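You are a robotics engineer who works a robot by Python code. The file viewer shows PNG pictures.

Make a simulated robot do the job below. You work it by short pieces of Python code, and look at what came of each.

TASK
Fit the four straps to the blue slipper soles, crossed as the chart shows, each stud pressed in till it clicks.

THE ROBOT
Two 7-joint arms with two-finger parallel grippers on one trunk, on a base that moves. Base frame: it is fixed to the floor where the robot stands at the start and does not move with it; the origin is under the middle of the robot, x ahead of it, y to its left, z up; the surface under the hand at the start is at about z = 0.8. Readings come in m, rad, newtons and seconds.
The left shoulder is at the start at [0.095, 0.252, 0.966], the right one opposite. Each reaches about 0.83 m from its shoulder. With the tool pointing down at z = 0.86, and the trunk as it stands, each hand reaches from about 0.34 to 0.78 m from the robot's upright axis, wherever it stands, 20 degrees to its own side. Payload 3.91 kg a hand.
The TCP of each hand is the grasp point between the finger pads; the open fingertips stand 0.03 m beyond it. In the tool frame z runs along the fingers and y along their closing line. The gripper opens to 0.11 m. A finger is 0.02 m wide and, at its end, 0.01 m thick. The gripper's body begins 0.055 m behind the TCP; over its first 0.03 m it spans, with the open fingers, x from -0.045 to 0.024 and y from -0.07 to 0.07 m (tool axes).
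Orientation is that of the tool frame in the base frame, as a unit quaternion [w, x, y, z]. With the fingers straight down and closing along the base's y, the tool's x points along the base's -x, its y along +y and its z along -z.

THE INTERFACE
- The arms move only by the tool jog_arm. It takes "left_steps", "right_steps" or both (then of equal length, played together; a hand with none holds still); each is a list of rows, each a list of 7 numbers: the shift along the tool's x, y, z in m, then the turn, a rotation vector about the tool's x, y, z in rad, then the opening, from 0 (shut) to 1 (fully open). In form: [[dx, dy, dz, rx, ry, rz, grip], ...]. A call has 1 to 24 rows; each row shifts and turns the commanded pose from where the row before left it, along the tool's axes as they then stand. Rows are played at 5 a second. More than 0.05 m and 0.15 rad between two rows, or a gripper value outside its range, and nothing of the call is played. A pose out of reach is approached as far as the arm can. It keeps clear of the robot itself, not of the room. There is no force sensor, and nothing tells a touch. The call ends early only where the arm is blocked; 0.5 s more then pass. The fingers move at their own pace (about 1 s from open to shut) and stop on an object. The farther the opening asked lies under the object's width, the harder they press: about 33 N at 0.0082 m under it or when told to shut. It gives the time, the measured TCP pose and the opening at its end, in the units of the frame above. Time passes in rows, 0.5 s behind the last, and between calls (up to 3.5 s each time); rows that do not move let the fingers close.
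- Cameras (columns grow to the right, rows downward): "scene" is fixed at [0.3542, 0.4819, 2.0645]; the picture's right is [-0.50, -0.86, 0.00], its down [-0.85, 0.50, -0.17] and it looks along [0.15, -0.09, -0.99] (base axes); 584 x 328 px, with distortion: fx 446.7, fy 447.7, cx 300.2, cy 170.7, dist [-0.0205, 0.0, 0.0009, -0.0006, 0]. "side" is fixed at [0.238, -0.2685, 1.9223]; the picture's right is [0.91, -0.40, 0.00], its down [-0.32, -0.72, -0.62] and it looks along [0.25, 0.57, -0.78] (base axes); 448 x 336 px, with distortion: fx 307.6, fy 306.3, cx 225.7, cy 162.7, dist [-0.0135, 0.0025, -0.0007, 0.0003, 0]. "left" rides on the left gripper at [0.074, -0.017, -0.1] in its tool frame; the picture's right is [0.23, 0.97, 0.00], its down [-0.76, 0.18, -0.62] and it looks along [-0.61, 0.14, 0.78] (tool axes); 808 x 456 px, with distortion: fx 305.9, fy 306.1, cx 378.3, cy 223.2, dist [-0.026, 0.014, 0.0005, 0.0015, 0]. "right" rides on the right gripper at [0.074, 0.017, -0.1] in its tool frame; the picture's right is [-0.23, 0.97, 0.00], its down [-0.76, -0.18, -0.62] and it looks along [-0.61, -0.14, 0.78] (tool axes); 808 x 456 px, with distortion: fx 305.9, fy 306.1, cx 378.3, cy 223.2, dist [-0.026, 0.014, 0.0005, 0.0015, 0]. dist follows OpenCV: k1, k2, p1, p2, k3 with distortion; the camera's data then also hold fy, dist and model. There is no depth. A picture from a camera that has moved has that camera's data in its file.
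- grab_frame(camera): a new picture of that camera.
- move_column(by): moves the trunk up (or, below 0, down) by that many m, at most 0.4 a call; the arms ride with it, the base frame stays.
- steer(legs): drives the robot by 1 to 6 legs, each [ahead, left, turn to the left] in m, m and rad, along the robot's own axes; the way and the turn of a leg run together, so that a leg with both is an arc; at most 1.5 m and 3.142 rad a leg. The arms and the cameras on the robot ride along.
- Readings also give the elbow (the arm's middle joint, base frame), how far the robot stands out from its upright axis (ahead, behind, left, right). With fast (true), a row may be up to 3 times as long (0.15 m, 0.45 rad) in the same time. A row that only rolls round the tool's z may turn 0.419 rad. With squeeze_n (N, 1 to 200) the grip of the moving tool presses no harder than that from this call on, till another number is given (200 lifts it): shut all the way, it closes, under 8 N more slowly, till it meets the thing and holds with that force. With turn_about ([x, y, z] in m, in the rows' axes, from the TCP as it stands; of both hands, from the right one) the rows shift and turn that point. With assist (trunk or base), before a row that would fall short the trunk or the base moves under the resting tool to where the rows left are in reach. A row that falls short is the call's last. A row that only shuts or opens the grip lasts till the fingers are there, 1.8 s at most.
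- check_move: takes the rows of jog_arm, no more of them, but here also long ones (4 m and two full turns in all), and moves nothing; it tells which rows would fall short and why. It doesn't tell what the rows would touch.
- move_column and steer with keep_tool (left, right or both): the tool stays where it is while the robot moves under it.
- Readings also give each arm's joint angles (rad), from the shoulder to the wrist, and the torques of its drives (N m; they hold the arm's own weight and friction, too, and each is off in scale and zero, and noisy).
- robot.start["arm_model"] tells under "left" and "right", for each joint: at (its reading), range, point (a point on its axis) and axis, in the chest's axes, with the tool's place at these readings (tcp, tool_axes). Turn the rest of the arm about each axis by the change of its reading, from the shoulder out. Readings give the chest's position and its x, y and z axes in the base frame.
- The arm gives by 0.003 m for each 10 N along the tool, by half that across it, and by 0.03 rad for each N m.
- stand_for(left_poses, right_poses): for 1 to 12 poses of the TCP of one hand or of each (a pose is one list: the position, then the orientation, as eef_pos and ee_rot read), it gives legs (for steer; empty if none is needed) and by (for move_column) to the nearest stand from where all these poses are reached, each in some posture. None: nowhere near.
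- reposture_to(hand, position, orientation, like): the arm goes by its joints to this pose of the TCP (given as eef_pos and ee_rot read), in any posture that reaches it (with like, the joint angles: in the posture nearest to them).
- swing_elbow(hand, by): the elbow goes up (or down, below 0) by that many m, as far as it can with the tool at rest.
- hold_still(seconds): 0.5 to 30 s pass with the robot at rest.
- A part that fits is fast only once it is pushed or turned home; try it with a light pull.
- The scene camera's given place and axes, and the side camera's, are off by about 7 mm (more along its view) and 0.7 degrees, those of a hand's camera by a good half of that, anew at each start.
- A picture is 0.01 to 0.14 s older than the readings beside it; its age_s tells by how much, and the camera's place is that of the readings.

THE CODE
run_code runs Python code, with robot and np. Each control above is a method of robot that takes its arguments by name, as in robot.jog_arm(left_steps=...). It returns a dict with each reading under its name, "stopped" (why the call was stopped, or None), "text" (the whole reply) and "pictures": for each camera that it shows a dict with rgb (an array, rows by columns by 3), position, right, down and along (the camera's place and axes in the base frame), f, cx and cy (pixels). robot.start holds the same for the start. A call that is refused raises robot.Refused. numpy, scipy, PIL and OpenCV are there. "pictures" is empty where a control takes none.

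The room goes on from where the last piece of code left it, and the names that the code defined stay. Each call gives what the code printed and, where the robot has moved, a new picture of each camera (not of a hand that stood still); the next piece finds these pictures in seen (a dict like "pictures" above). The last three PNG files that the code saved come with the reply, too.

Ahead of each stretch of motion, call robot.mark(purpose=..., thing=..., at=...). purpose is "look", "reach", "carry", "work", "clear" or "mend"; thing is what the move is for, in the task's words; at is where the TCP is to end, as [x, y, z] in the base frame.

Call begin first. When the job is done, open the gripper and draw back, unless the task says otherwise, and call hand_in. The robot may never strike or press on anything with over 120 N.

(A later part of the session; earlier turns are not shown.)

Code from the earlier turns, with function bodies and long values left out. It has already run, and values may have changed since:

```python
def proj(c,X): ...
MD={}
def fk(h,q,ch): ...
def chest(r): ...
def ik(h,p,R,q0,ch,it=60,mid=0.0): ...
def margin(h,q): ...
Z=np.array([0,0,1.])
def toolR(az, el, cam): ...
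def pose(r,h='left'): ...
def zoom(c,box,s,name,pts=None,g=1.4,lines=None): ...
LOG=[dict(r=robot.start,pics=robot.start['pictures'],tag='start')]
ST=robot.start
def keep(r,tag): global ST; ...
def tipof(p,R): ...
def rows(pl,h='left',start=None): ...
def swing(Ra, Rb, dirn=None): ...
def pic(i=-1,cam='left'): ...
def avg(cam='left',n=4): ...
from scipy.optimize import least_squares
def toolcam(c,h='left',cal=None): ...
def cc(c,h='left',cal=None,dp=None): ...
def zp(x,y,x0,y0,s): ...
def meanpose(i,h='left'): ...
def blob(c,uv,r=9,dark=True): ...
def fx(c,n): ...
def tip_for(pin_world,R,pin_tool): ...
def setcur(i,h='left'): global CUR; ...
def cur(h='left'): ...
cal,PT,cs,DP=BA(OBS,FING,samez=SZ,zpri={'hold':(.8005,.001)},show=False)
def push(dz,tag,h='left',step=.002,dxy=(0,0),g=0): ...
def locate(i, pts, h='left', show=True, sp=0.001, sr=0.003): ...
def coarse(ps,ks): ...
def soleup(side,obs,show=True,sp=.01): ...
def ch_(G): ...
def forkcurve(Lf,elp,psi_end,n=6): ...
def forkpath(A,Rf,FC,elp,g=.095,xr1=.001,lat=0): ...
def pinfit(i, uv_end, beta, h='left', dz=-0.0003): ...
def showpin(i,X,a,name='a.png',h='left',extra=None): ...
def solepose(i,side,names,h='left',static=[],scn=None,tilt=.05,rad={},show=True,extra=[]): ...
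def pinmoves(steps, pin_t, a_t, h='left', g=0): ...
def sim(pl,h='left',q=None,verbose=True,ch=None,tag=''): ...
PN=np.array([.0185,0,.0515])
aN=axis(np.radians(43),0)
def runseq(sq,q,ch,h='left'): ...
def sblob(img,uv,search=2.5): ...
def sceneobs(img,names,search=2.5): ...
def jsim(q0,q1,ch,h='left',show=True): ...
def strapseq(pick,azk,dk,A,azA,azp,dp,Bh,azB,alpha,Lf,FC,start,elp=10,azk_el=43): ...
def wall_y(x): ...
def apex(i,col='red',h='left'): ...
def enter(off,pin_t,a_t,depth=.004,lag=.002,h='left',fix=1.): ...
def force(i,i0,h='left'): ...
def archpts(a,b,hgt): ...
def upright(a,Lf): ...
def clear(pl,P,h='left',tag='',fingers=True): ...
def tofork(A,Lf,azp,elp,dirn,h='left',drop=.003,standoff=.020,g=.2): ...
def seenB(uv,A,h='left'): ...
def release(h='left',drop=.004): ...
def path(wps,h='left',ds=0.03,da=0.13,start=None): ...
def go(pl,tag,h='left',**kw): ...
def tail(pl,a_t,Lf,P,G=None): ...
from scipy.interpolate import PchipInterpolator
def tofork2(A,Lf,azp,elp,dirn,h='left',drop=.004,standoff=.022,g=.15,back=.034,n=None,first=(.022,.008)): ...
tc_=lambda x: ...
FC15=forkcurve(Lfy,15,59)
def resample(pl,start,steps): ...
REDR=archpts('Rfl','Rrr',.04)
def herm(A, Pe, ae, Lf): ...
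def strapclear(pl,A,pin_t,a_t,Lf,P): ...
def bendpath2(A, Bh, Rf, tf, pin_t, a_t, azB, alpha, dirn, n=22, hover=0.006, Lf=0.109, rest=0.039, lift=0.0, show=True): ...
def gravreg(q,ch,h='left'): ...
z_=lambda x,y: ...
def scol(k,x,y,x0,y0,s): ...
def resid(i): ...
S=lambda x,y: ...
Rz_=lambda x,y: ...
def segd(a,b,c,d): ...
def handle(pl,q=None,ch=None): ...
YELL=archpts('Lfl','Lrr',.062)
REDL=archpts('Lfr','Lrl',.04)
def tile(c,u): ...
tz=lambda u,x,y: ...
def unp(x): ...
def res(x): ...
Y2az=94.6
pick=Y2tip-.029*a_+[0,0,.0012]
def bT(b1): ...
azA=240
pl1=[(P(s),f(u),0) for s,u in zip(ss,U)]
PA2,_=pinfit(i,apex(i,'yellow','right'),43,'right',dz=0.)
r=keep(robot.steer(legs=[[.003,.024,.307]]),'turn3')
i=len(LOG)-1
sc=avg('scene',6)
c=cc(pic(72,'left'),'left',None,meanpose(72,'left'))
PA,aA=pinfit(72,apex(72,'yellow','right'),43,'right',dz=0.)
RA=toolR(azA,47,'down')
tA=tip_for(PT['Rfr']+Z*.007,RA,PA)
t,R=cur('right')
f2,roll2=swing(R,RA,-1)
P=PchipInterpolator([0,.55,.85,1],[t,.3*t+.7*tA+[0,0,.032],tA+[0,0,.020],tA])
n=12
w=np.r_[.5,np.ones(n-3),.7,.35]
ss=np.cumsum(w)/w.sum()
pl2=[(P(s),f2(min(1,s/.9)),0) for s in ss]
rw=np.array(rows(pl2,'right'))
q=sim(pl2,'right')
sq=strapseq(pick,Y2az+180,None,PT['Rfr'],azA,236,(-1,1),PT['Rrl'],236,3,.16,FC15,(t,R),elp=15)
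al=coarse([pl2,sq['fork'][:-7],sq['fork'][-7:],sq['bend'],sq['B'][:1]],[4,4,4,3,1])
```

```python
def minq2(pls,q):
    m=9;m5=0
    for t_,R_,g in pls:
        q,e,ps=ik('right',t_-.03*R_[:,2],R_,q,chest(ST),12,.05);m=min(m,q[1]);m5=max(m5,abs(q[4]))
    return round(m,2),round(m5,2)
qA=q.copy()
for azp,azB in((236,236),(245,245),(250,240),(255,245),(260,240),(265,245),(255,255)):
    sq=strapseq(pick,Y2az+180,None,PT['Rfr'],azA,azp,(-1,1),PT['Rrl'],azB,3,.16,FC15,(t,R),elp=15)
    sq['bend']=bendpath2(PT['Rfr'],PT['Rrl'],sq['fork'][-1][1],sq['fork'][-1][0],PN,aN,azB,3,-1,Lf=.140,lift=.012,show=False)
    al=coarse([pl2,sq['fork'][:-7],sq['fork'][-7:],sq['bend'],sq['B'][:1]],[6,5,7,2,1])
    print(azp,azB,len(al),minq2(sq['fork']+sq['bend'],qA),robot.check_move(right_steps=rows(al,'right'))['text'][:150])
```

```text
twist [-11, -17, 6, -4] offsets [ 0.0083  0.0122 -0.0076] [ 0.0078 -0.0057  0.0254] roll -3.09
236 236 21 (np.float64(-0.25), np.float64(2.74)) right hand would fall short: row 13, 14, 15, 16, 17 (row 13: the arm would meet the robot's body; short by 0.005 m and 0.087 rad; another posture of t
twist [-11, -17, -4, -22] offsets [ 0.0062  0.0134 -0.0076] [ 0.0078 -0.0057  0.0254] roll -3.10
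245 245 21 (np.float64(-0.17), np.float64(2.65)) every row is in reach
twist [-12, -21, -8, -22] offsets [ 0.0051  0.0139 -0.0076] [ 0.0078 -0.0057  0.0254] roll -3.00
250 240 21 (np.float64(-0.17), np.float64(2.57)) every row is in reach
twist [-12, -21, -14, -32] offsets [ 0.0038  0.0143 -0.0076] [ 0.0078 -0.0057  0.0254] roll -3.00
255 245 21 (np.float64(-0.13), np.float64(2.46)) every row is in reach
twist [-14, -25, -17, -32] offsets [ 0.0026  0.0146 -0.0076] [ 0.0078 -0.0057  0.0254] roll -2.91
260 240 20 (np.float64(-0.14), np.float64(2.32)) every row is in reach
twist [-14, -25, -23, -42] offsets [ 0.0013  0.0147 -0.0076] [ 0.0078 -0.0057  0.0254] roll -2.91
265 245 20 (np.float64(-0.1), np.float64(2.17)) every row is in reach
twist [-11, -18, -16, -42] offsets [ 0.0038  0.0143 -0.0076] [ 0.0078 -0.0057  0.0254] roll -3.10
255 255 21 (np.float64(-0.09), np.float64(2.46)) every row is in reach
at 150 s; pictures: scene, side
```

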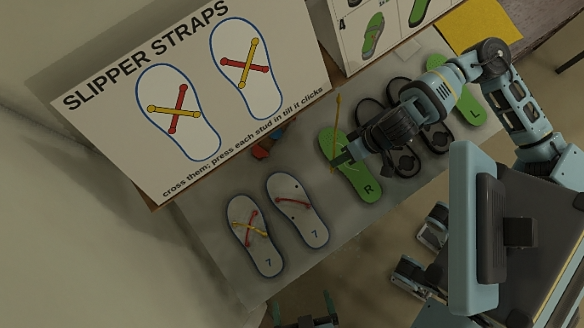

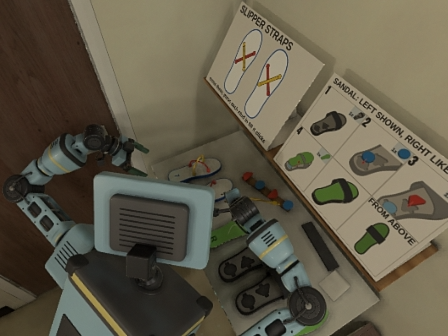

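```python
azA=247;RA=toolR(azA,47,'down');tA=tip_for(PT['Rfr']+Z*.007,RA,PA)
t,R=cur('right');f2,roll2=swing(R,RA,-1)
P=PchipInterpolator([0,.55,.85,1],[t,.3*t+.7*tA+[0,0,.032],tA+[0,0,.020],tA]);n=12;w=np.r_[.5,np.ones(n-3),.7,.35];ss=np.cumsum(w)/w.sum()
pl2=[(P(s),f2(min(1,s/.9)),0) for s in ss];sim(pl2,'right');clear(pl2,REDR,'right','red')
robot.mark(purpose='carry',thing='last yellow strap to the right sole front-right hole',at=tc_(pl2[-1]))
go(pl2,'over4','right');i=len(LOG)-1;LOG[i]['pics']={'right':avg('right',6),'left':avg('left',8)}
PA2,_=pinfit(i,apex(i,'yellow','right'),43,'right',dz=0.);print(PA2)
print(showpin(i,PA,aA,h='right'))
zoom(pic(i,'left'),(295,75,385,165),11,'b.png',g=1.6)
```

```text
n 12 err 0.0000 margin 0.50 (j2) ledge 0.091 wall 0.350 bodyz 0.900 camz 0.880 armz 0.954 q [ 2.38  0.1  -1.59  1.48 -1.94  1.01 -2.33] el [ 0.49 -0.05  1.01]
red clear {'body': (0.063, 11), 'top': (0.073, 11), 'cam': (0.12, 11), 'wrist': (0.125, 11), 'finger': (0.027, 9)}
73 over4 tip [0.5015 0.393  0.8548] err mm [-1.7  1.4  0.9] rot [-0.001  0.003  0.002] open 0.0053 q [2.426, 0.093, -1.681, 1.477, -1.895, 0.934, -2.302] elbow [0.4901, -0.0485, 1.031]
[0.019  0.0001 0.0518]
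(328, 82)
at 154 s; pictures: scene, right, side, a.png, b.png
```

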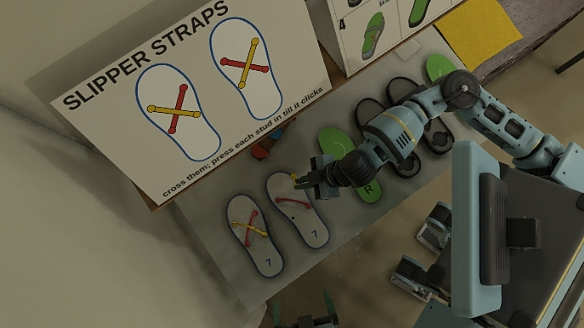

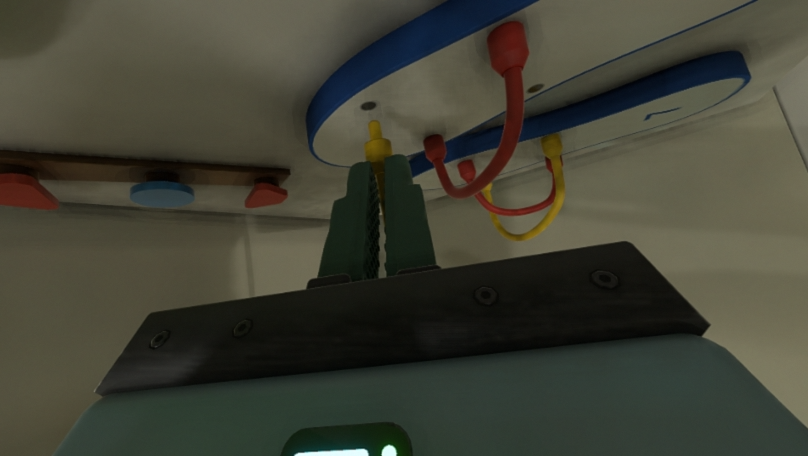

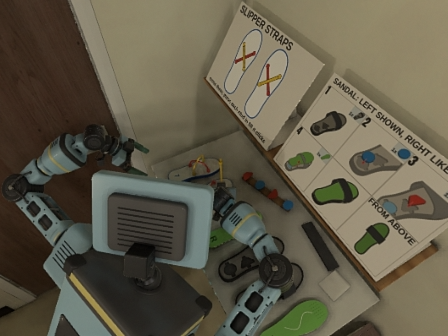

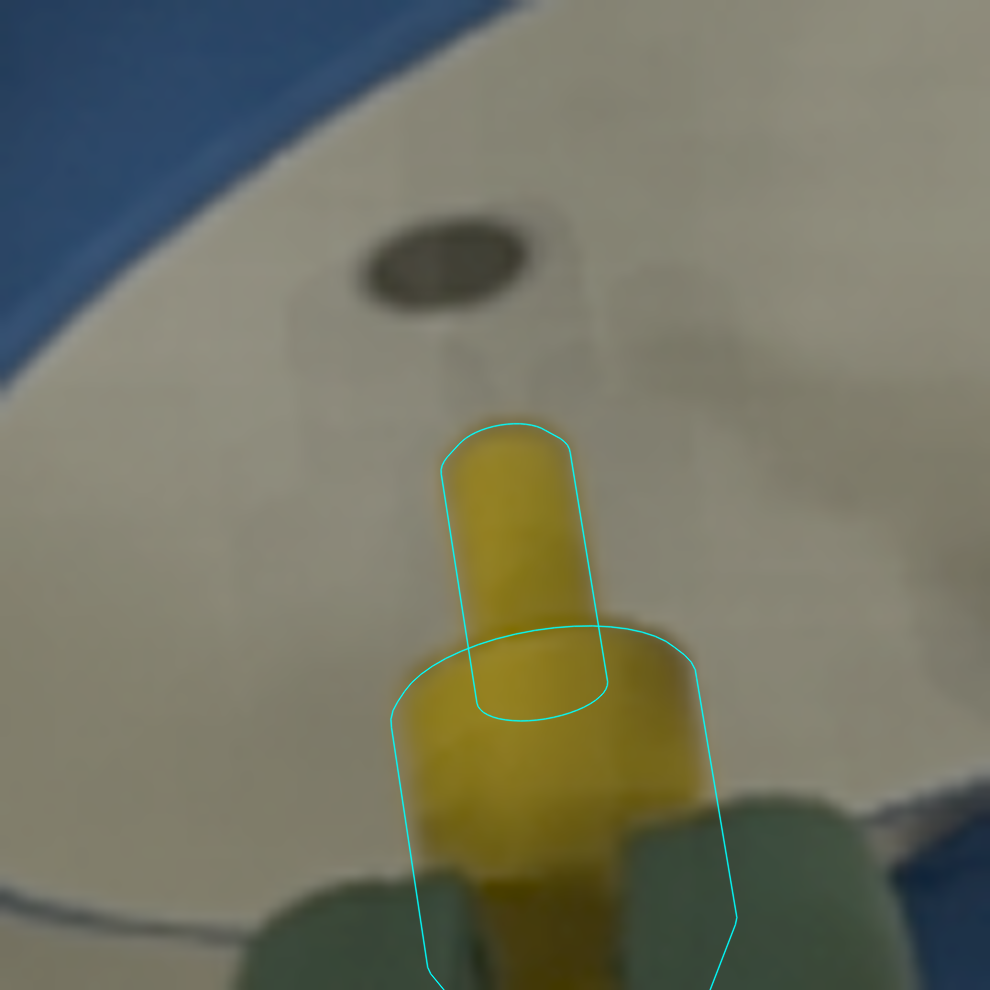

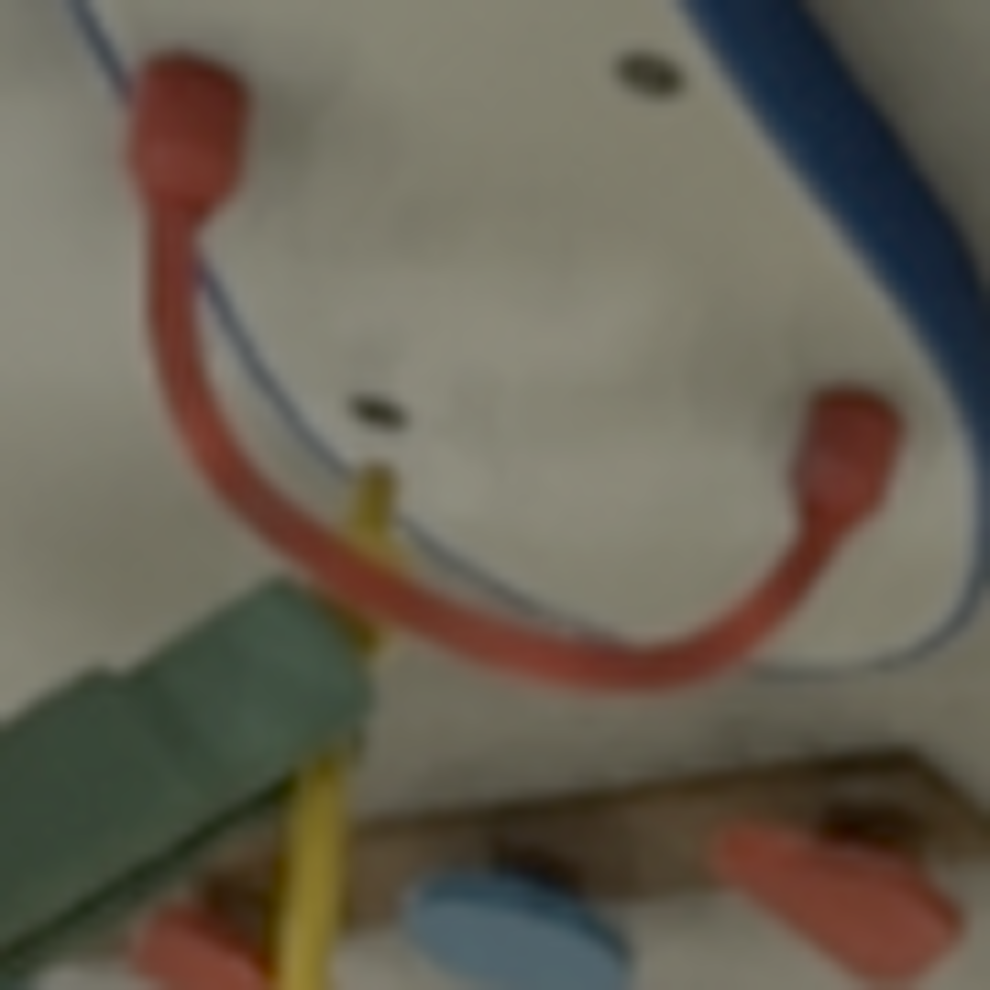

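```python
i=73;iFree=73;im=pic(i,'right');il=pic(i,'left')
u1=blob(im,zp(445,264,328,82,11),11);u2=blob(im,(535,88),10);print(u1,u2)
p,R=locate(i,[(PT['Rfr'],u1,.3),(PT['Rrl'],u2,.5)],'right');setcur(i,'right')
P=p+R@PA;off=P-PT['Rfr'];print('off',off,'axis',R@aA)
def offby2(i,hole,uhR,pin_t,uhL,upL):
    # pin minus hole from both hand cameras, each used only for the difference it sees
    cr=cc(pic(i,'right'),'right',None,DP[i]);cl=cc(pic(i,'left'),'left',None,meanpose(i,'left'));upR=proj(toolcam(pic(i,'right'),'right'),pin_t)[0]
    f=lambda o:np.r_[(proj(cr,hole+o)[0]-proj(cr,hole)[0]-(upR-np.array(uhR)))/.3,(proj(cl,hole+o)[0]-proj(cl,hole)[0]-(np.array(upL)-np.array(uhL)))/[.25,.5]]
    s=least_squares(f,np.zeros(3),x_scale=1e-3);return s.x,np.round(s.fun,1)
print(offby2(i,PT['Rfr'],u1,PA,blob(il,zp(379,412,295,75,11),5),zp(377,473,295,75,11)))
cl=cc(il,'left',None,meanpose(i,'left'));print('axis in left view',proj(cl,P)[0]-proj(cl,P-R@aA*.06)[0],np.array(zp(377,473,295,75,11))-zp(303,985,295,75,11))
```

```text
(np.float64(368.2988613809673), np.float64(105.59866290609004)) (np.float64(534.7054896951381), np.float64(88.2231084386148))
loc 73 [ 0.5  0.3  0.5 -0.5 -1.4  0.5] [ 0.1  0.4 -0.2 -0.5] [0.5028 0.3932 0.8557]
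off [-0.0004  0.0015  0.0088] axis [-0.0013 -0.0006 -1.    ]
(array([-0.0003,  0.0018,  0.0088]), array([-0. ,  0.1, -0. , -0.4]))
axis in left view [  7.7937 -37.9865] [  6.7273 -46.5455]
at 154 s; pictures: none, as the robot has not moved
```

```python
off=np.array([-.00035,.00165,.0088])
pl=enter(off,PA,aA,depth=.004,lag=.0015,h='right')
go(pl,'enter4','right');i=len(LOG)-1;LOG[i]['pics']={'right':avg('right',4),'left':avg('left',6)}
print(force(i,73,'right'),cur('right')[0]);showpin(i,PA,aA,h='right');zoom(pic(i,'left'),(295,75,385,165),11,'b.png',g=1.6)
```

```text
74 enter4 tip [0.5026 0.3901 0.8436] err mm [-0.5 -1.4  2.2] rot [ 0.007 -0.002  0.001] open 0.0053 q [2.405, 0.103, -1.695, 1.499, -1.937, 0.916, -2.272] elbow [0.4935, -0.0518, 1.0261]
[-0.   0.7 -3.7] [0.5023 0.3898 0.8431]
at 155 s; pictures: scene, right, side, a.png, b.png
```

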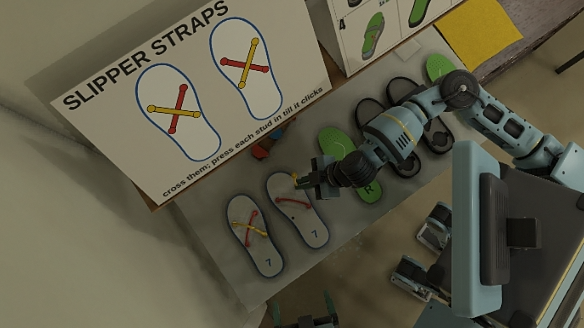

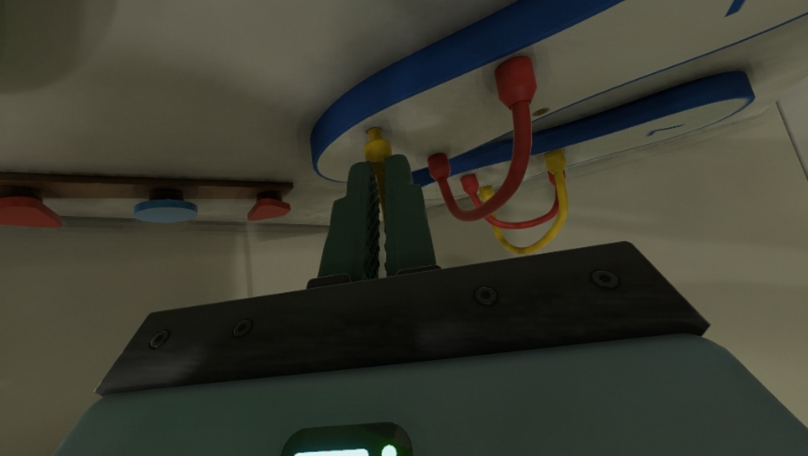

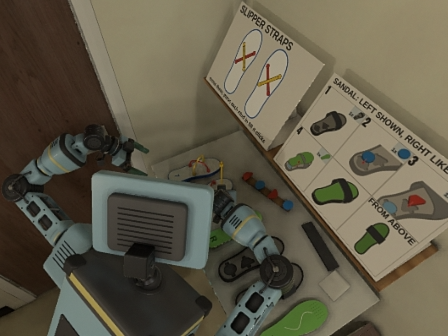

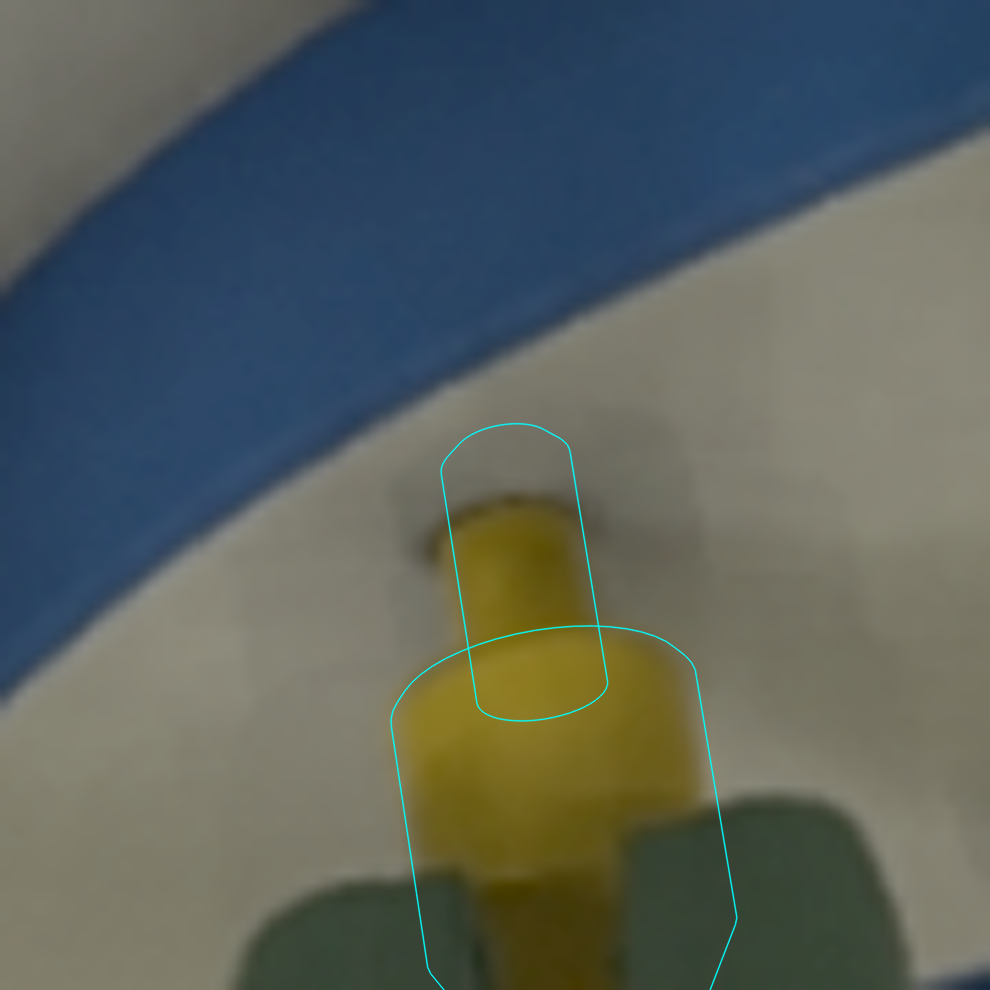

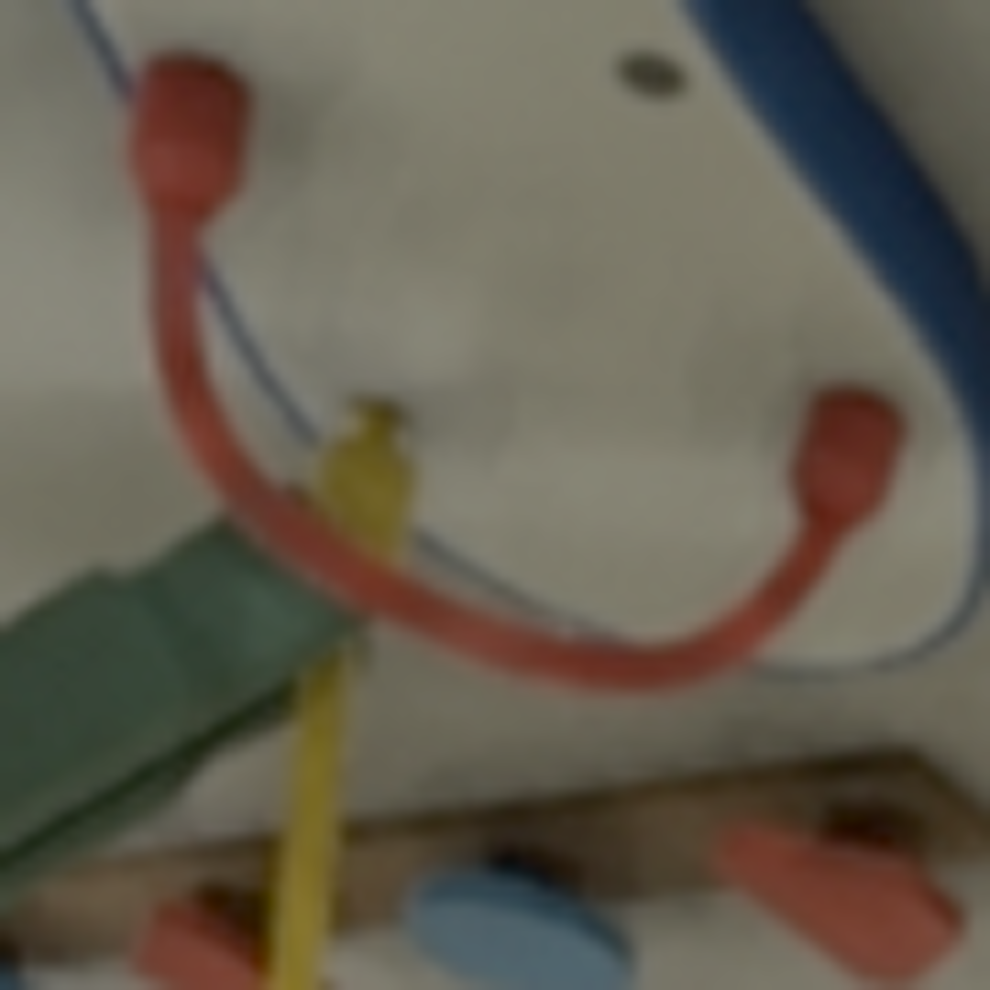

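```python
t,R=cur('right')
robot.mark(purpose='work',thing='press the first stud of the last yellow strap home',at=[float(v) for v in t-.03*R[:,2]-Z*.008])
push(.021,'press4','right',step=.003)
i=len(LOG)-1;LOG[i]['pics']['left']=avg('left',6)
print(force(i,73,'right'),cur('right')[0]);showpin(i,PA,aA,h='right');zoom(pic(i,'left'),(295,75,385,165),11,'b.png',g=1.6)
```

```text
75 press4 tip [0.5007 0.3909 0.833 ] err mm [-1.6  1.  10.9] rot [ 0.02  -0.008  0.002] open 0.0053 q [2.402, 0.108, -1.721, 1.517, -1.981, 0.883, -2.232] elbow [0.4912, -0.0562, 1.0185]
torques [5.42, -2.31, -1.02, 0.77, 0.92, 0.94, -0.02]
[  0.3   3.7 -18.7] [0.5013 0.3908 0.8337]
at 157 s; pictures: scene, right, side, a.png, b.png
```

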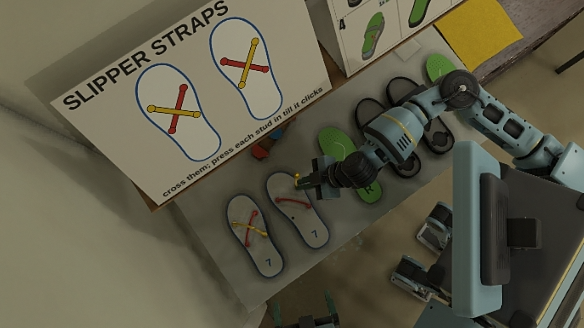

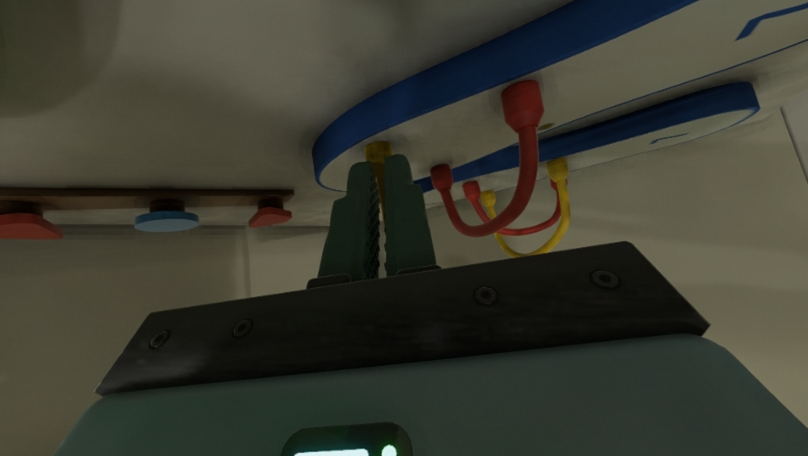

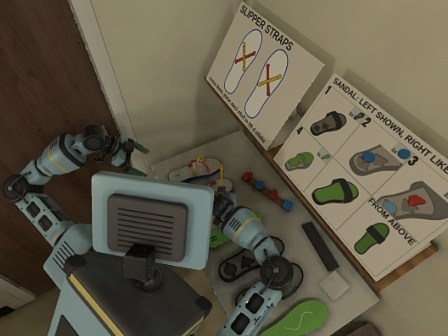

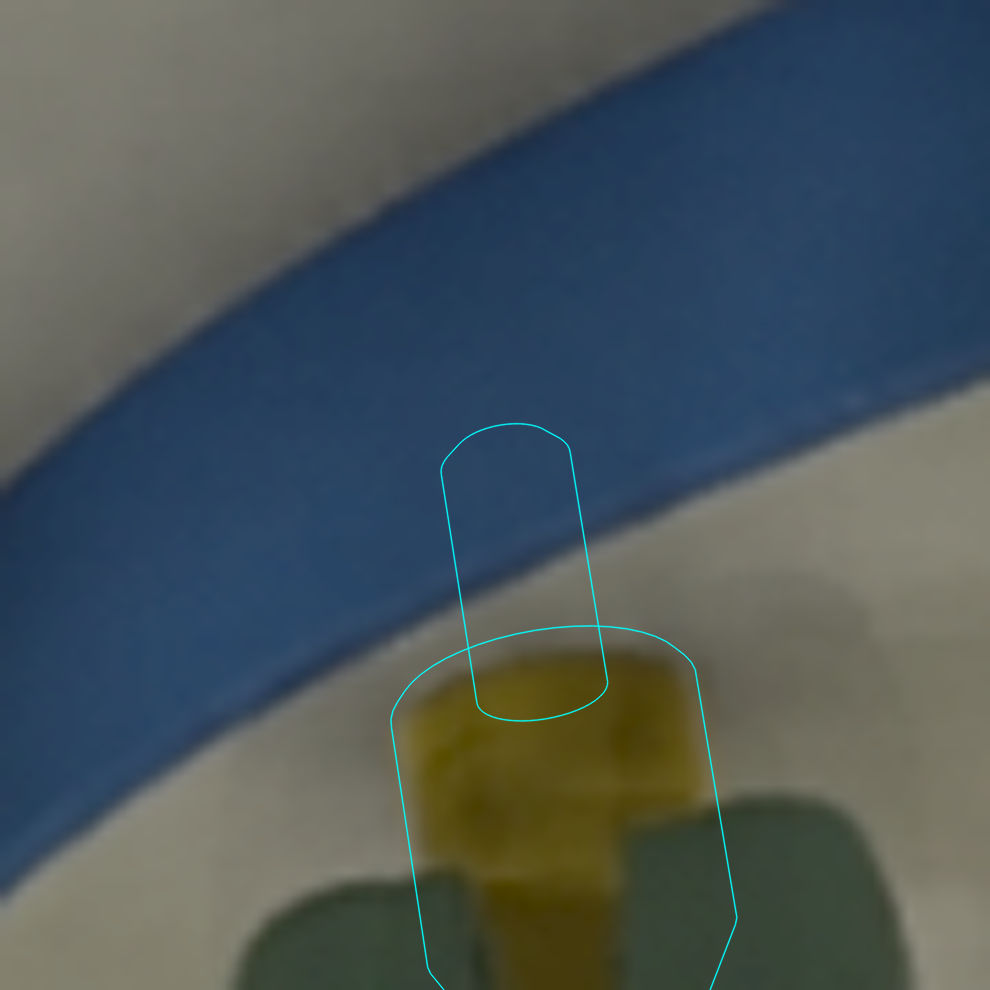

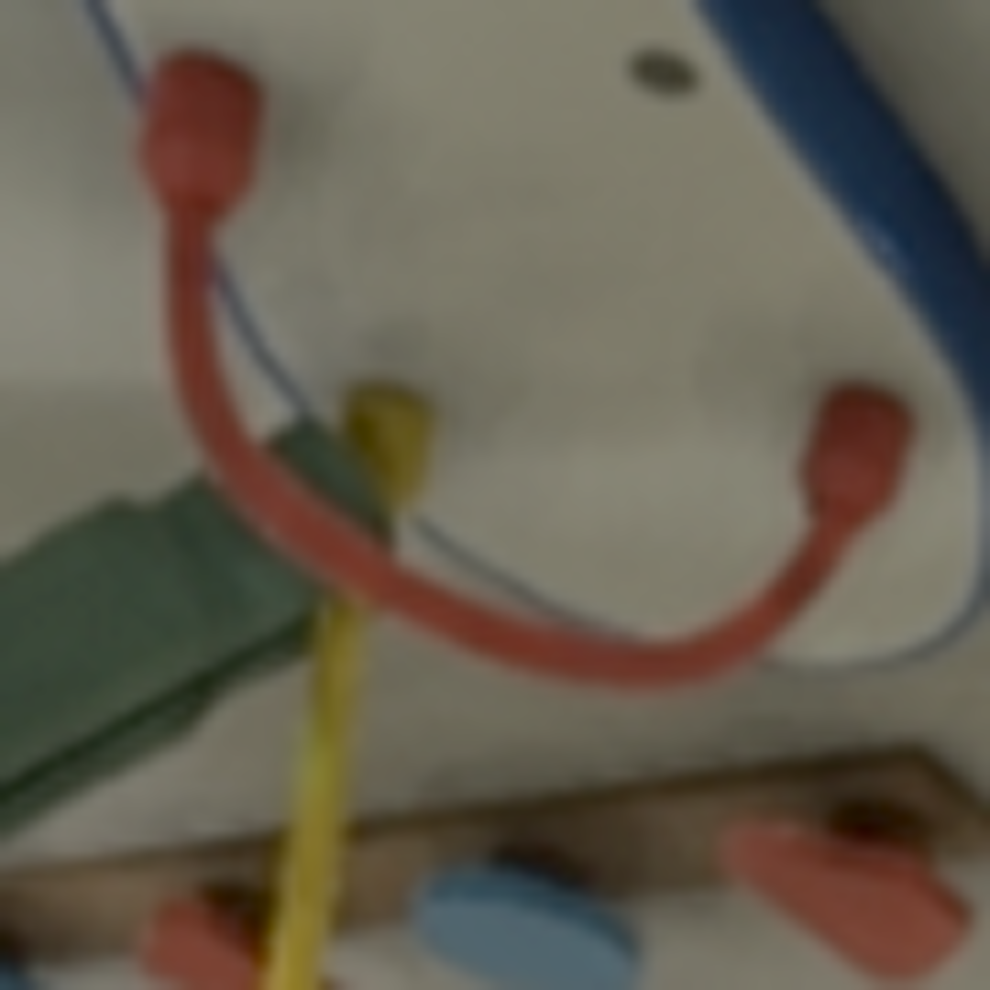

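```python
t,R=cur('right')
robot.mark(purpose='work',thing='check that stud with a light pull',at=[float(v) for v in t-.03*R[:,2]+Z*.005])
push(-.0185,'pull4','right',step=.005)
i=len(LOG)-1;LOG[i]['pics']['left']=avg('left',6)
print(force(i,73,'right'),cur('right')[0]);showpin(i,PA,aA,h='right');zoom(pic(i,'left'),(295,75,385,165),11,'b.png',g=1.6)
```

```text
76 pull4 tip [0.5028 0.3911 0.8376] err mm [  1.6   0.3 -14.5] rot [-0.024  0.011 -0.001] open 0.0052 q [2.414, 0.096, -1.709, 1.491, -1.925, 0.906, -2.274] elbow [0.4904, -0.0498, 1.0261]
torques [15.84, 0.79, 7.28, -1.06, -0.47, -0.42, 0.03]
[-0.4 -1.2  2. ] [0.5028 0.3916 0.8382]
at 159 s; pictures: scene, right, side, a.png, b.png
```

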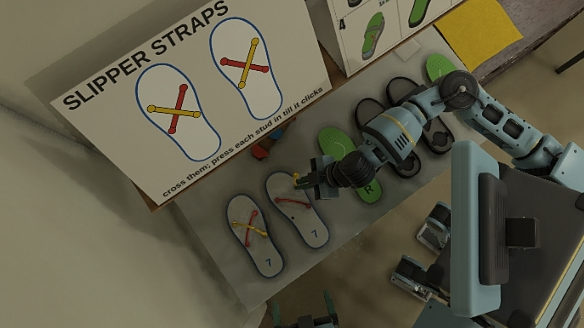

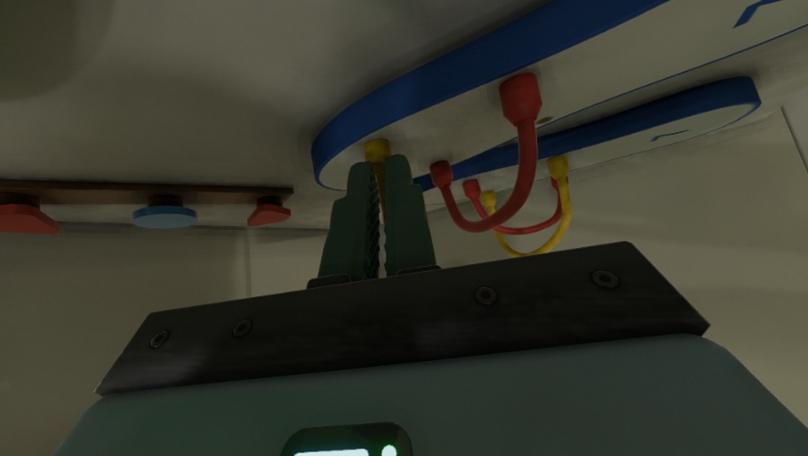

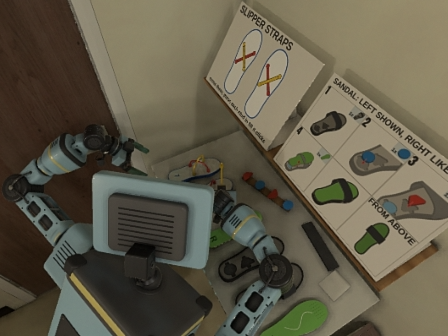

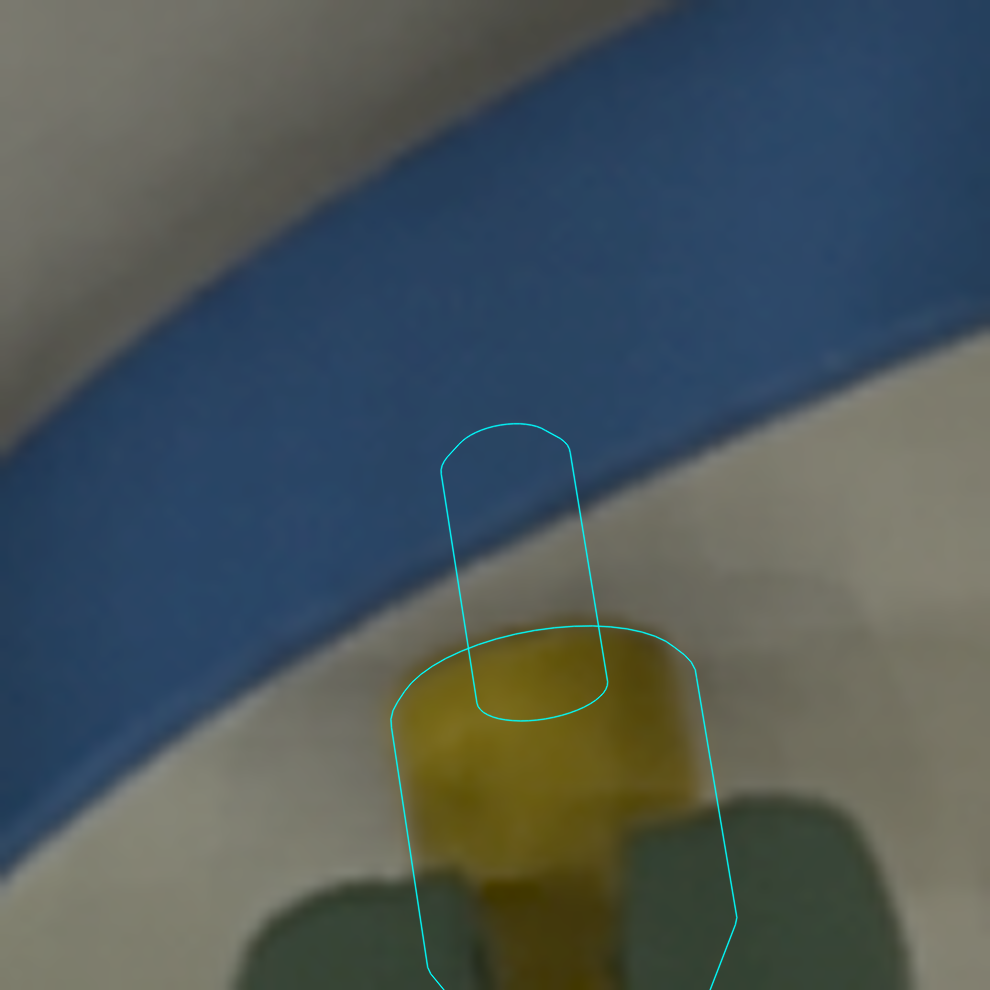

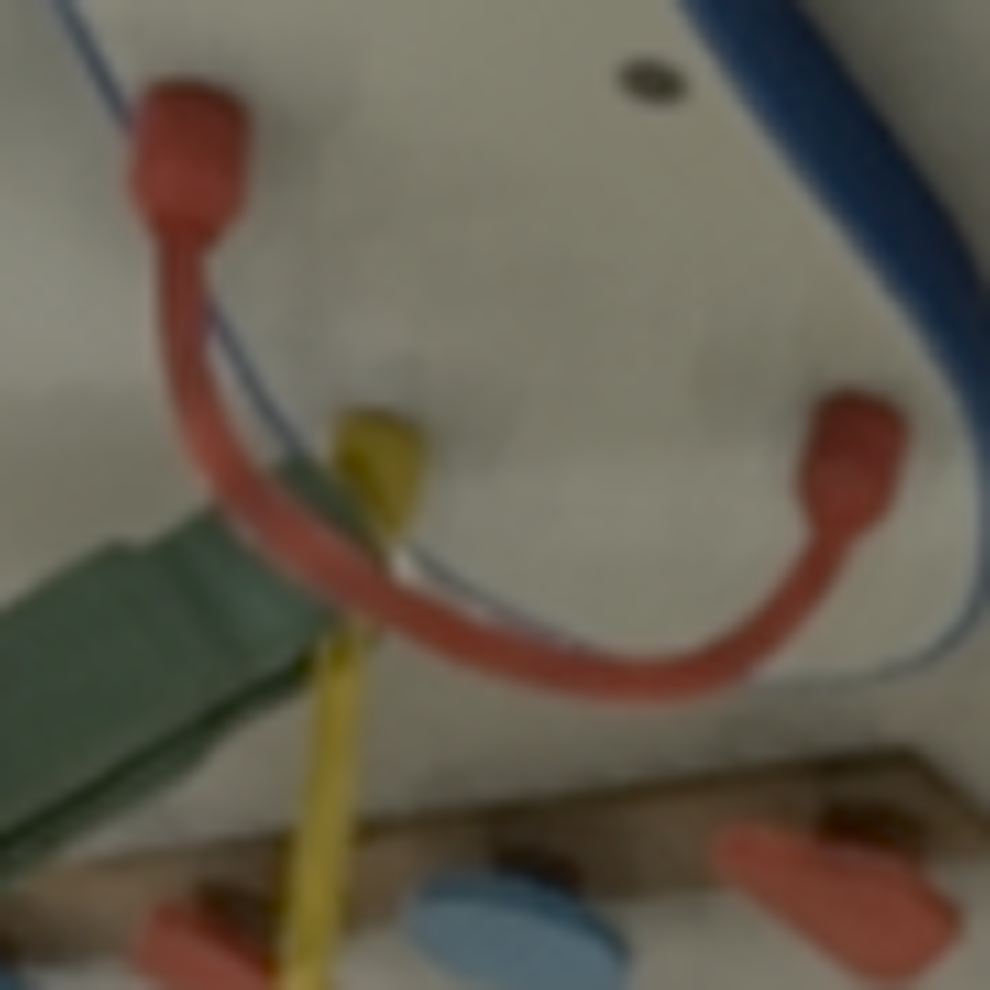

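```python
A=np.array([.5030,.3925,.818])
pl,Rf=tofork2(A,.160,255,15,1,h='right',drop=.0035,n=22,g=.16)
rw=np.array(rows(pl,'right'));print(len(pl),np.linalg.norm(rw[:,3:6],axis=1).max())
if np.linalg.norm(rw[:,3:6],axis=1).max()>.149:
    pl,Rf=tofork2(A,.160,255,15,1,h='right',drop=.0035,n=24,g=.16);rw=np.array(rows(pl,'right'));print(len(pl),np.linalg.norm(rw[:,3:6],axis=1).max())
q=sim(pl,'right');clear(pl,REDR,'right','red');clear(pl[4:],upright('Rfr',.16),'right','yellow')
fp=forkpath(A+[0,0,.0005],Rf,FC15,15);q=sim(fp,'right',q)
for azB in(240,245):
    bp=bendpath2(A,PT['Rrl'],Rf,fp[-1][0],PN,aN,azB,3,-1,Lf=.142,lift=.014,hover=.008,n=22);sim(bp,'right',q)
    RB=toolR(azB,48,'down');endB=[(tip_for(PT['Rrl']-Z*.012,RB,PN),RB,g) for g in(0,.15)];clear(bp+endB[:1],REDR,'right','red');clear(endB[1:],REDR,'right','red, open')
    al=coarse([pl,fp,bp,endB[:1]],[4,4,2,1]);print(len(al),robot.check_move(right_steps=rows(al,'right'))['text'][:200])
print(np.round(strapclear(bp,A,PN,aN,.160,np.vstack([REDL,REDR,YELL]))[6:],3))
```

```text
24 0.15477368599207036
26 0.14079941151090491
 n 26 err 0.0000 margin 0.41 (j5) ledge 0.131 wall 0.352 bodyz 0.880 camz 0.860 armz 0.827 q [ 1.92  0.16 -0.9   1.8  -2.45  1.07  0.53] el [ 0.5  -0.08  0.88]
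red clear {'body': (0.049, 0), 'top': (0.061, 0), 'cam': (0.115, 0), 'wrist': (0.112, 0), 'finger': (0.027, 4)}
yellow clear {'body': (0.055, 0), 'top': (0.04, 0), 'cam': (0.136, 14), 'wrist': (0.095, 0), 'finger': (0.007, 0)}
 n 7 err 0.0000 margin 0.35 (j2) ledge 0.120 wall 0.302 bodyz 0.935 camz 1.055 armz 0.834 q [ 2.01 -0.05 -1.09  1.27 -2.45  0.73  0.48] el [ 0.47 -0.01  0.91]
twist [-13, -23, -13, -27] offsets [ 0.0048  0.0181 -0.0006] [ 0.0038 -0.0028  0.0275] roll -2.96
 n 22 err 0.0000 margin 0.25 (j2) ledge 0.134 wall 0.261 bodyz 0.896 camz 0.880 armz 0.868 q [ 2.49 -0.14 -1.73  1.39 -1.93  0.98 -1.98] el [0.45 0.01 1.05]
red clear {'body': (0.037, 22), 'top': (0.041, 22), 'cam': (0.102, 22), 'wrist': (0.095, 22), 'finger': (0.012, 21)}
red, open clear {'body': (0.037, 0), 'top': (0.041, 0), 'cam': (0.102, 0), 'wrist': (0.095, 0), 'finger': (0.007, 0)}
21 every row is in reach
twist [-12, -21, -14, -32] offsets [ 0.0048  0.0181 -0.0006] [ 0.0038 -0.0028  0.0275] roll -3.00
 n 22 err 0.0000 margin 0.27 (j2) ledge 0.133 wall 0.265 bodyz 0.896 camz 0.879 armz 0.868 q [ 2.49 -0.11 -1.73  1.4  -1.9   0.92 -2.09] el [0.45 0.01 1.05]
red clear {'body': (0.035, 22), 'top': (0.038, 22), 'cam': (0.098, 22), 'wrist': (0.092, 22), 'finger': (0.01, 22)}
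red, open clear {'body': (0.035, 0), 'top': (0.038, 0), 'cam': (0.098, 0), 'wrist': (0.092, 0), 'finger': (0.004, 0)}
21 every row is in reach
[[0.024 0.049 0.469 0.526 0.942 0.941]
 [0.023 0.043 0.461 0.526 0.936 0.937]
 [0.022 0.038 0.454 0.524 0.929 0.934]
 [0.022 0.033 0.448 0.522 0.922 0.93 ]
 [0.021 0.031 0.441 0.519 0.914 0.927]
 [0.021 0.031 0.434 0.514 0.907 0.924]
 [0.021 0.033 0.428 0.507 0.899 0.921]
 [0.022 0.038 0.422 0.5   0.891 0.919]
 [0.022 0.043 0.418 0.491 0.883 0.917]
 [0.023 0.049 0.415 0.483 0.875 0.916]
 [0.023 0.048 0.415 0.475 0.867 0.914]
 [0.024 0.044 0.416 0.468 0.859 0.912]
 [0.024 0.04  0.418 0.462 0.85  0.91 ]
 [0.023 0.037 0.422 0.456 0.842 0.908]
 [0.022 0.034 0.426 0.45  0.834 0.905]
 [0.02  0.033 0.431 0.445 0.826 0.902]]
at 159 s; pictures: scene, side
```

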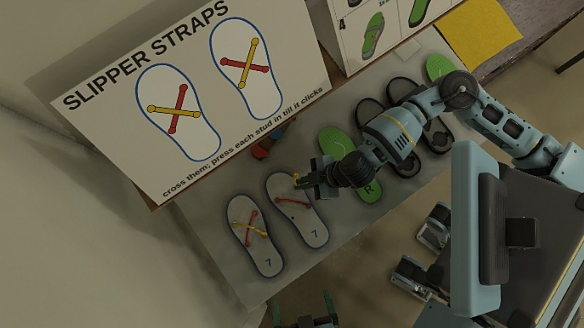

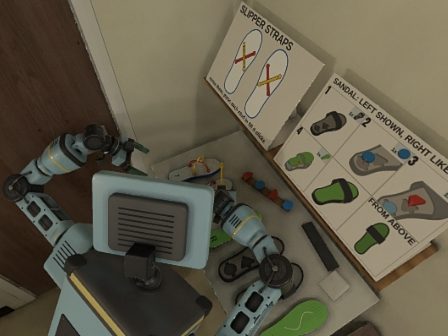

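```python
def swingq(h,q,zt,ch=None):
    ch=chest(ST) if ch is None else ch;p,R,ps,_=fk(h,q,ch);q=np.array(q,float);m=MD[h]['rg']
    for _ in range(300):
        pp,RR,ps,axs=fk(h,q,ch);dz=zt-ps[3,2]
        if abs(dz)<.002: break
        J=np.r_[np.cross(axs,pp-ps).T,axs.T];n=np.linalg.svd(J)[2][-1];gz=np.cross(axs[:3],ps[3]-ps[:3])[:,2]@n[:3]
        q1,e,_=ik(h,p,R,q+n*np.sign(gz*dz)*.02,ch,10)
        if margin(h,q1)<.03 or e>1e-3: break
        q=q1
    return q,fk(h,q,ch)[2][3]
def trace(pl,q,h='right',mid=0.):
    out=[]
    for t_,R_,g in pl:
        q,e,ps=ik(h,t_-.03*R_[:,2],R_,q,chest(ST),12,mid);out.append(np.r_[ps[3],q[1],q[4],e])
    return np.array(out),q
q0=np.array(ST['right_joint angles'])
for azp,elp in((255,15),(255,22),(255,28),(262,22),(248,22)):
    pl,Rf=tofork2(A,.160,azp,elp,1,h='right',drop=.0035,n=24,g=.16)
    for zt in(1.026,1.08,1.13):
        qs,el=swingq('right',q0,zt);tr_,q=trace(pl,qs)
        print(azp,elp,'start z %.3f'%el[2],'q1 %.2f'%qs[0],'-> elbow z min %.3f'%tr_[:,2].min(),'q5 %.2f'%tr_[:,4].min(),np.round(q,2))
# how the real arm compared with this model on the left side
plx=[(tipof(*pose(LOG[k]['r'],'left')),pose(LOG[k]['r'],'left')[1],0) for k in(57,58)]
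```

```text
255 15 start z 1.025 q1 2.41 -> elbow z min 0.879 q5 -2.46 [ 1.9   0.15 -0.88  1.8  -2.46  1.08  0.52]
255 15 start z 1.080 q1 2.61 -> elbow z min 0.943 q5 -2.40 [ 2.12  0.28 -1.15  1.8  -2.4   0.91  0.76]
255 15 start z 1.128 q1 2.79 -> elbow z min 0.998 q5 -2.38 [ 2.31  0.34 -1.37  1.8  -2.38  0.77  0.96]
255 22 start z 1.025 q1 2.41 -> elbow z min 0.921 q5 -2.31 [ 2.04  0.17 -0.96  1.74 -2.31  1.13  0.55]
255 22 start z 1.080 q1 2.61 -> elbow z min 0.997 q5 -2.20 [ 2.29  0.29 -1.28  1.74 -2.2   0.9   0.77]
255 22 start z 1.128 q1 2.79 -> elbow z min 1.071 q5 -2.13 [ 2.56  0.33 -1.6   1.74 -2.13  0.68  0.99]
255 28 start z 1.025 q1 2.41 -> elbow z min 0.957 q5 -2.17 [ 2.15  0.18 -1.04  1.67 -2.17  1.17  0.56]
255 28 start z 1.080 q1 2.61 -> elbow z min 1.042 q5 -2.00 [ 2.44  0.28 -1.4   1.67 -2.    0.88  0.75]
255 28 start z 1.128 q1 2.79 -> elbow z min 1.127 q5 -1.81 [ 2.85  0.25 -1.9   1.67 -1.81  0.48  0.97]
262 22 start z 1.025 q1 2.41 -> elbow z min 0.932 q5 -2.12 [ 2.07  0.23 -1.    1.69 -2.12  1.01  0.41]
262 22 start z 1.080 q1 2.61 -> elbow z min 1.010 q5 -1.99 [ 2.34  0.34 -1.34  1.69 -1.99  0.74  0.59]
262 22 start z 1.128 q1 2.79 -> elbow z min 1.096 q5 -1.90 [ 2.66  0.34 -1.74  1.69 -1.9   0.44  0.8 ]
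248 22 start z 1.025 q1 2.41 -> elbow z min 0.917 q5 -2.47 [ 2.03  0.12 -0.96  1.76 -2.47  1.26  0.68]
248 22 start z 1.080 q1 2.61 -> elbow z min 0.994 q5 -2.34 [ 2.28  0.24 -1.26  1.76 -2.34  1.05  0.92]
248 22 start z 1.128 q1 2.79 -> elbow z min 1.069 q5 -2.26 [ 2.54  0.28 -1.56  1.76 -2.26  0.85  1.15]
at 159 s; pictures: none, as the robot has not moved
```

```python
ELP=20
FC20=forkcurve(.160,ELP,64);print(np.round(FC20,4))
pl,Rf=tofork2(A,.160,255,ELP,1,h='right',drop=.0035,n=24,g=.16)
fp=forkpath(A+[0,0,.0005],Rf,FC20,ELP)
bp=bendpath2(A,PT['Rrl'],Rf,fp[-1][0],PN,aN,240,3,-1,Lf=.142,lift=.012,hover=.008,n=22)
qs,el=swingq('right',q0,1.088)
for nm,p_ in(('up',pl),('fork',fp),('bend',bp)):
    sim(p_,'right',qs,tag=nm);tr_,qs=trace(p_,qs);print('   elbow z %.3f..%.3f'%(tr_[:,2].min(),tr_[:,2].max()),'q2 min %.2f'%tr_[:,3].min(),np.round(qs,2),np.round(tr_[-1,:3],2))
```

```text
[[10.6667  1.7658  0.0199  0.1635]
 [21.3333  3.9387  0.0409  0.1587]
 [32.      6.6202  0.0595  0.1513]
 [42.6667 10.3166  0.0764  0.1416]
 [53.3333 16.1817  0.0928  0.1287]
 [64.     25.1083  0.107   0.1134]]
twist [-12, -20, -11, -27] offsets [ 0.0052  0.0195 -0.0029] [ 0.0038 -0.0028  0.0275] roll -2.95
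up n 26 err 0.0000 margin 0.37 (j1) ledge 0.111 wall 0.352 bodyz 0.880 camz 0.860 armz 0.873 q [ 2.06  0.21 -1.02  1.76 -2.32  1.07  0.61] el [ 0.51 -0.09  0.93]
   elbow z 0.992..1.101 q2 min 0.03 [ 2.28  0.3  -1.28  1.76 -2.25  0.88  0.8 ] [ 0.52 -0.11  0.99]
fork n 7 err 0.0000 margin 0.37 (j2) ledge 0.107 wall 0.292 bodyz 0.936 camz 1.058 armz 0.916 q [ 2.22 -0.03 -1.37  1.19 -2.23  0.64  0.62] el [ 0.48 -0.01  0.97]
   elbow z 0.970..0.993 q2 min -0.03 [ 2.22 -0.03 -1.37  1.19 -2.24  0.64  0.61] [ 0.48 -0.01  0.97]
bend n 22 err 0.0000 margin 0.24 (j2) ledge 0.123 wall 0.258 bodyz 0.896 camz 0.880 armz 0.927 q [ 2.5  -0.14 -1.74  1.39 -1.93  0.97 -1.98] el [0.44 0.01 1.05]
   elbow z 0.981..1.103 q2 min -0.19 [ 2.7  -0.19 -1.97  1.39 -1.73  0.76 -1.91] [0.42 0.02 1.1 ]
at 159 s; pictures: none, as the robot has not moved
```

```python
robot.mark(purpose='clear',thing='first stud of the last yellow strap',at=tc_(pl[1]))
go(pl[:2],'rel4','right')
robot.mark(purpose='reach',thing='free stud of the last yellow strap',at=tc_(pl[-1]))
r=keep(robot.swing_elbow(hand='right',by=.072),'elbow');print(r['right_elbow'],r['right_joint angles'],r['right_eef_pos'],r['stopped'])
tr_,_=trace(pl[2:],np.array(r['right_joint angles']));print(np.round(tr_[:,2],3))
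go(pl[2:18],'up4','right')
tr_,_=trace(pl[18:],np.array(ST['right_joint angles']));print(np.round(tr_[:,2],3));sim(pl[18:],'right')
```

```text
77 rel4 tip [0.5036 0.392  0.834 ] err mm [ 0.9  0.4 -0.7] rot [ 0. -0. -0.] open 0.0172 q [2.409, 0.098, -1.712, 1.492, -1.932, 0.902, -2.271] elbow [0.4909, -0.0556, 1.0203]
[0.4633, -0.0376, 1.0927] [2.648, 0.019, -2.032, 1.491, -1.73, 0.632, -2.162] [0.4956, 0.3734, 0.8555] None
[1.1   1.105 1.108 1.109 1.11  1.11  1.109 1.108 1.105 1.103 1.099 1.095 1.091 1.085 1.079 1.072 1.065 1.057 1.049 1.04  1.031 1.021 1.011 1.   ]
79 up4 tip [0.4933 0.3596 0.9705] err mm [-1.  -0.4 -0.1] rot [ 0.001  0.001 -0.   ] open 0.0163 q [2.51, 0.312, -1.55, 1.756, -2.054, 0.836, -0.199] elbow [0.5089, -0.12, 1.0571]
[1.047 1.039 1.032 1.023 1.014 1.005 0.995 0.985]
 n 8 err 0.0000 margin 0.49 (j1) ledge 0.110 wall 0.410 bodyz 0.961 camz 1.078 armz 0.919 q [ 2.23  0.28 -1.21  1.76 -2.25  0.93  0.75] el [ 0.52 -0.11  0.97]
at 164 s; pictures: scene, right, side
```

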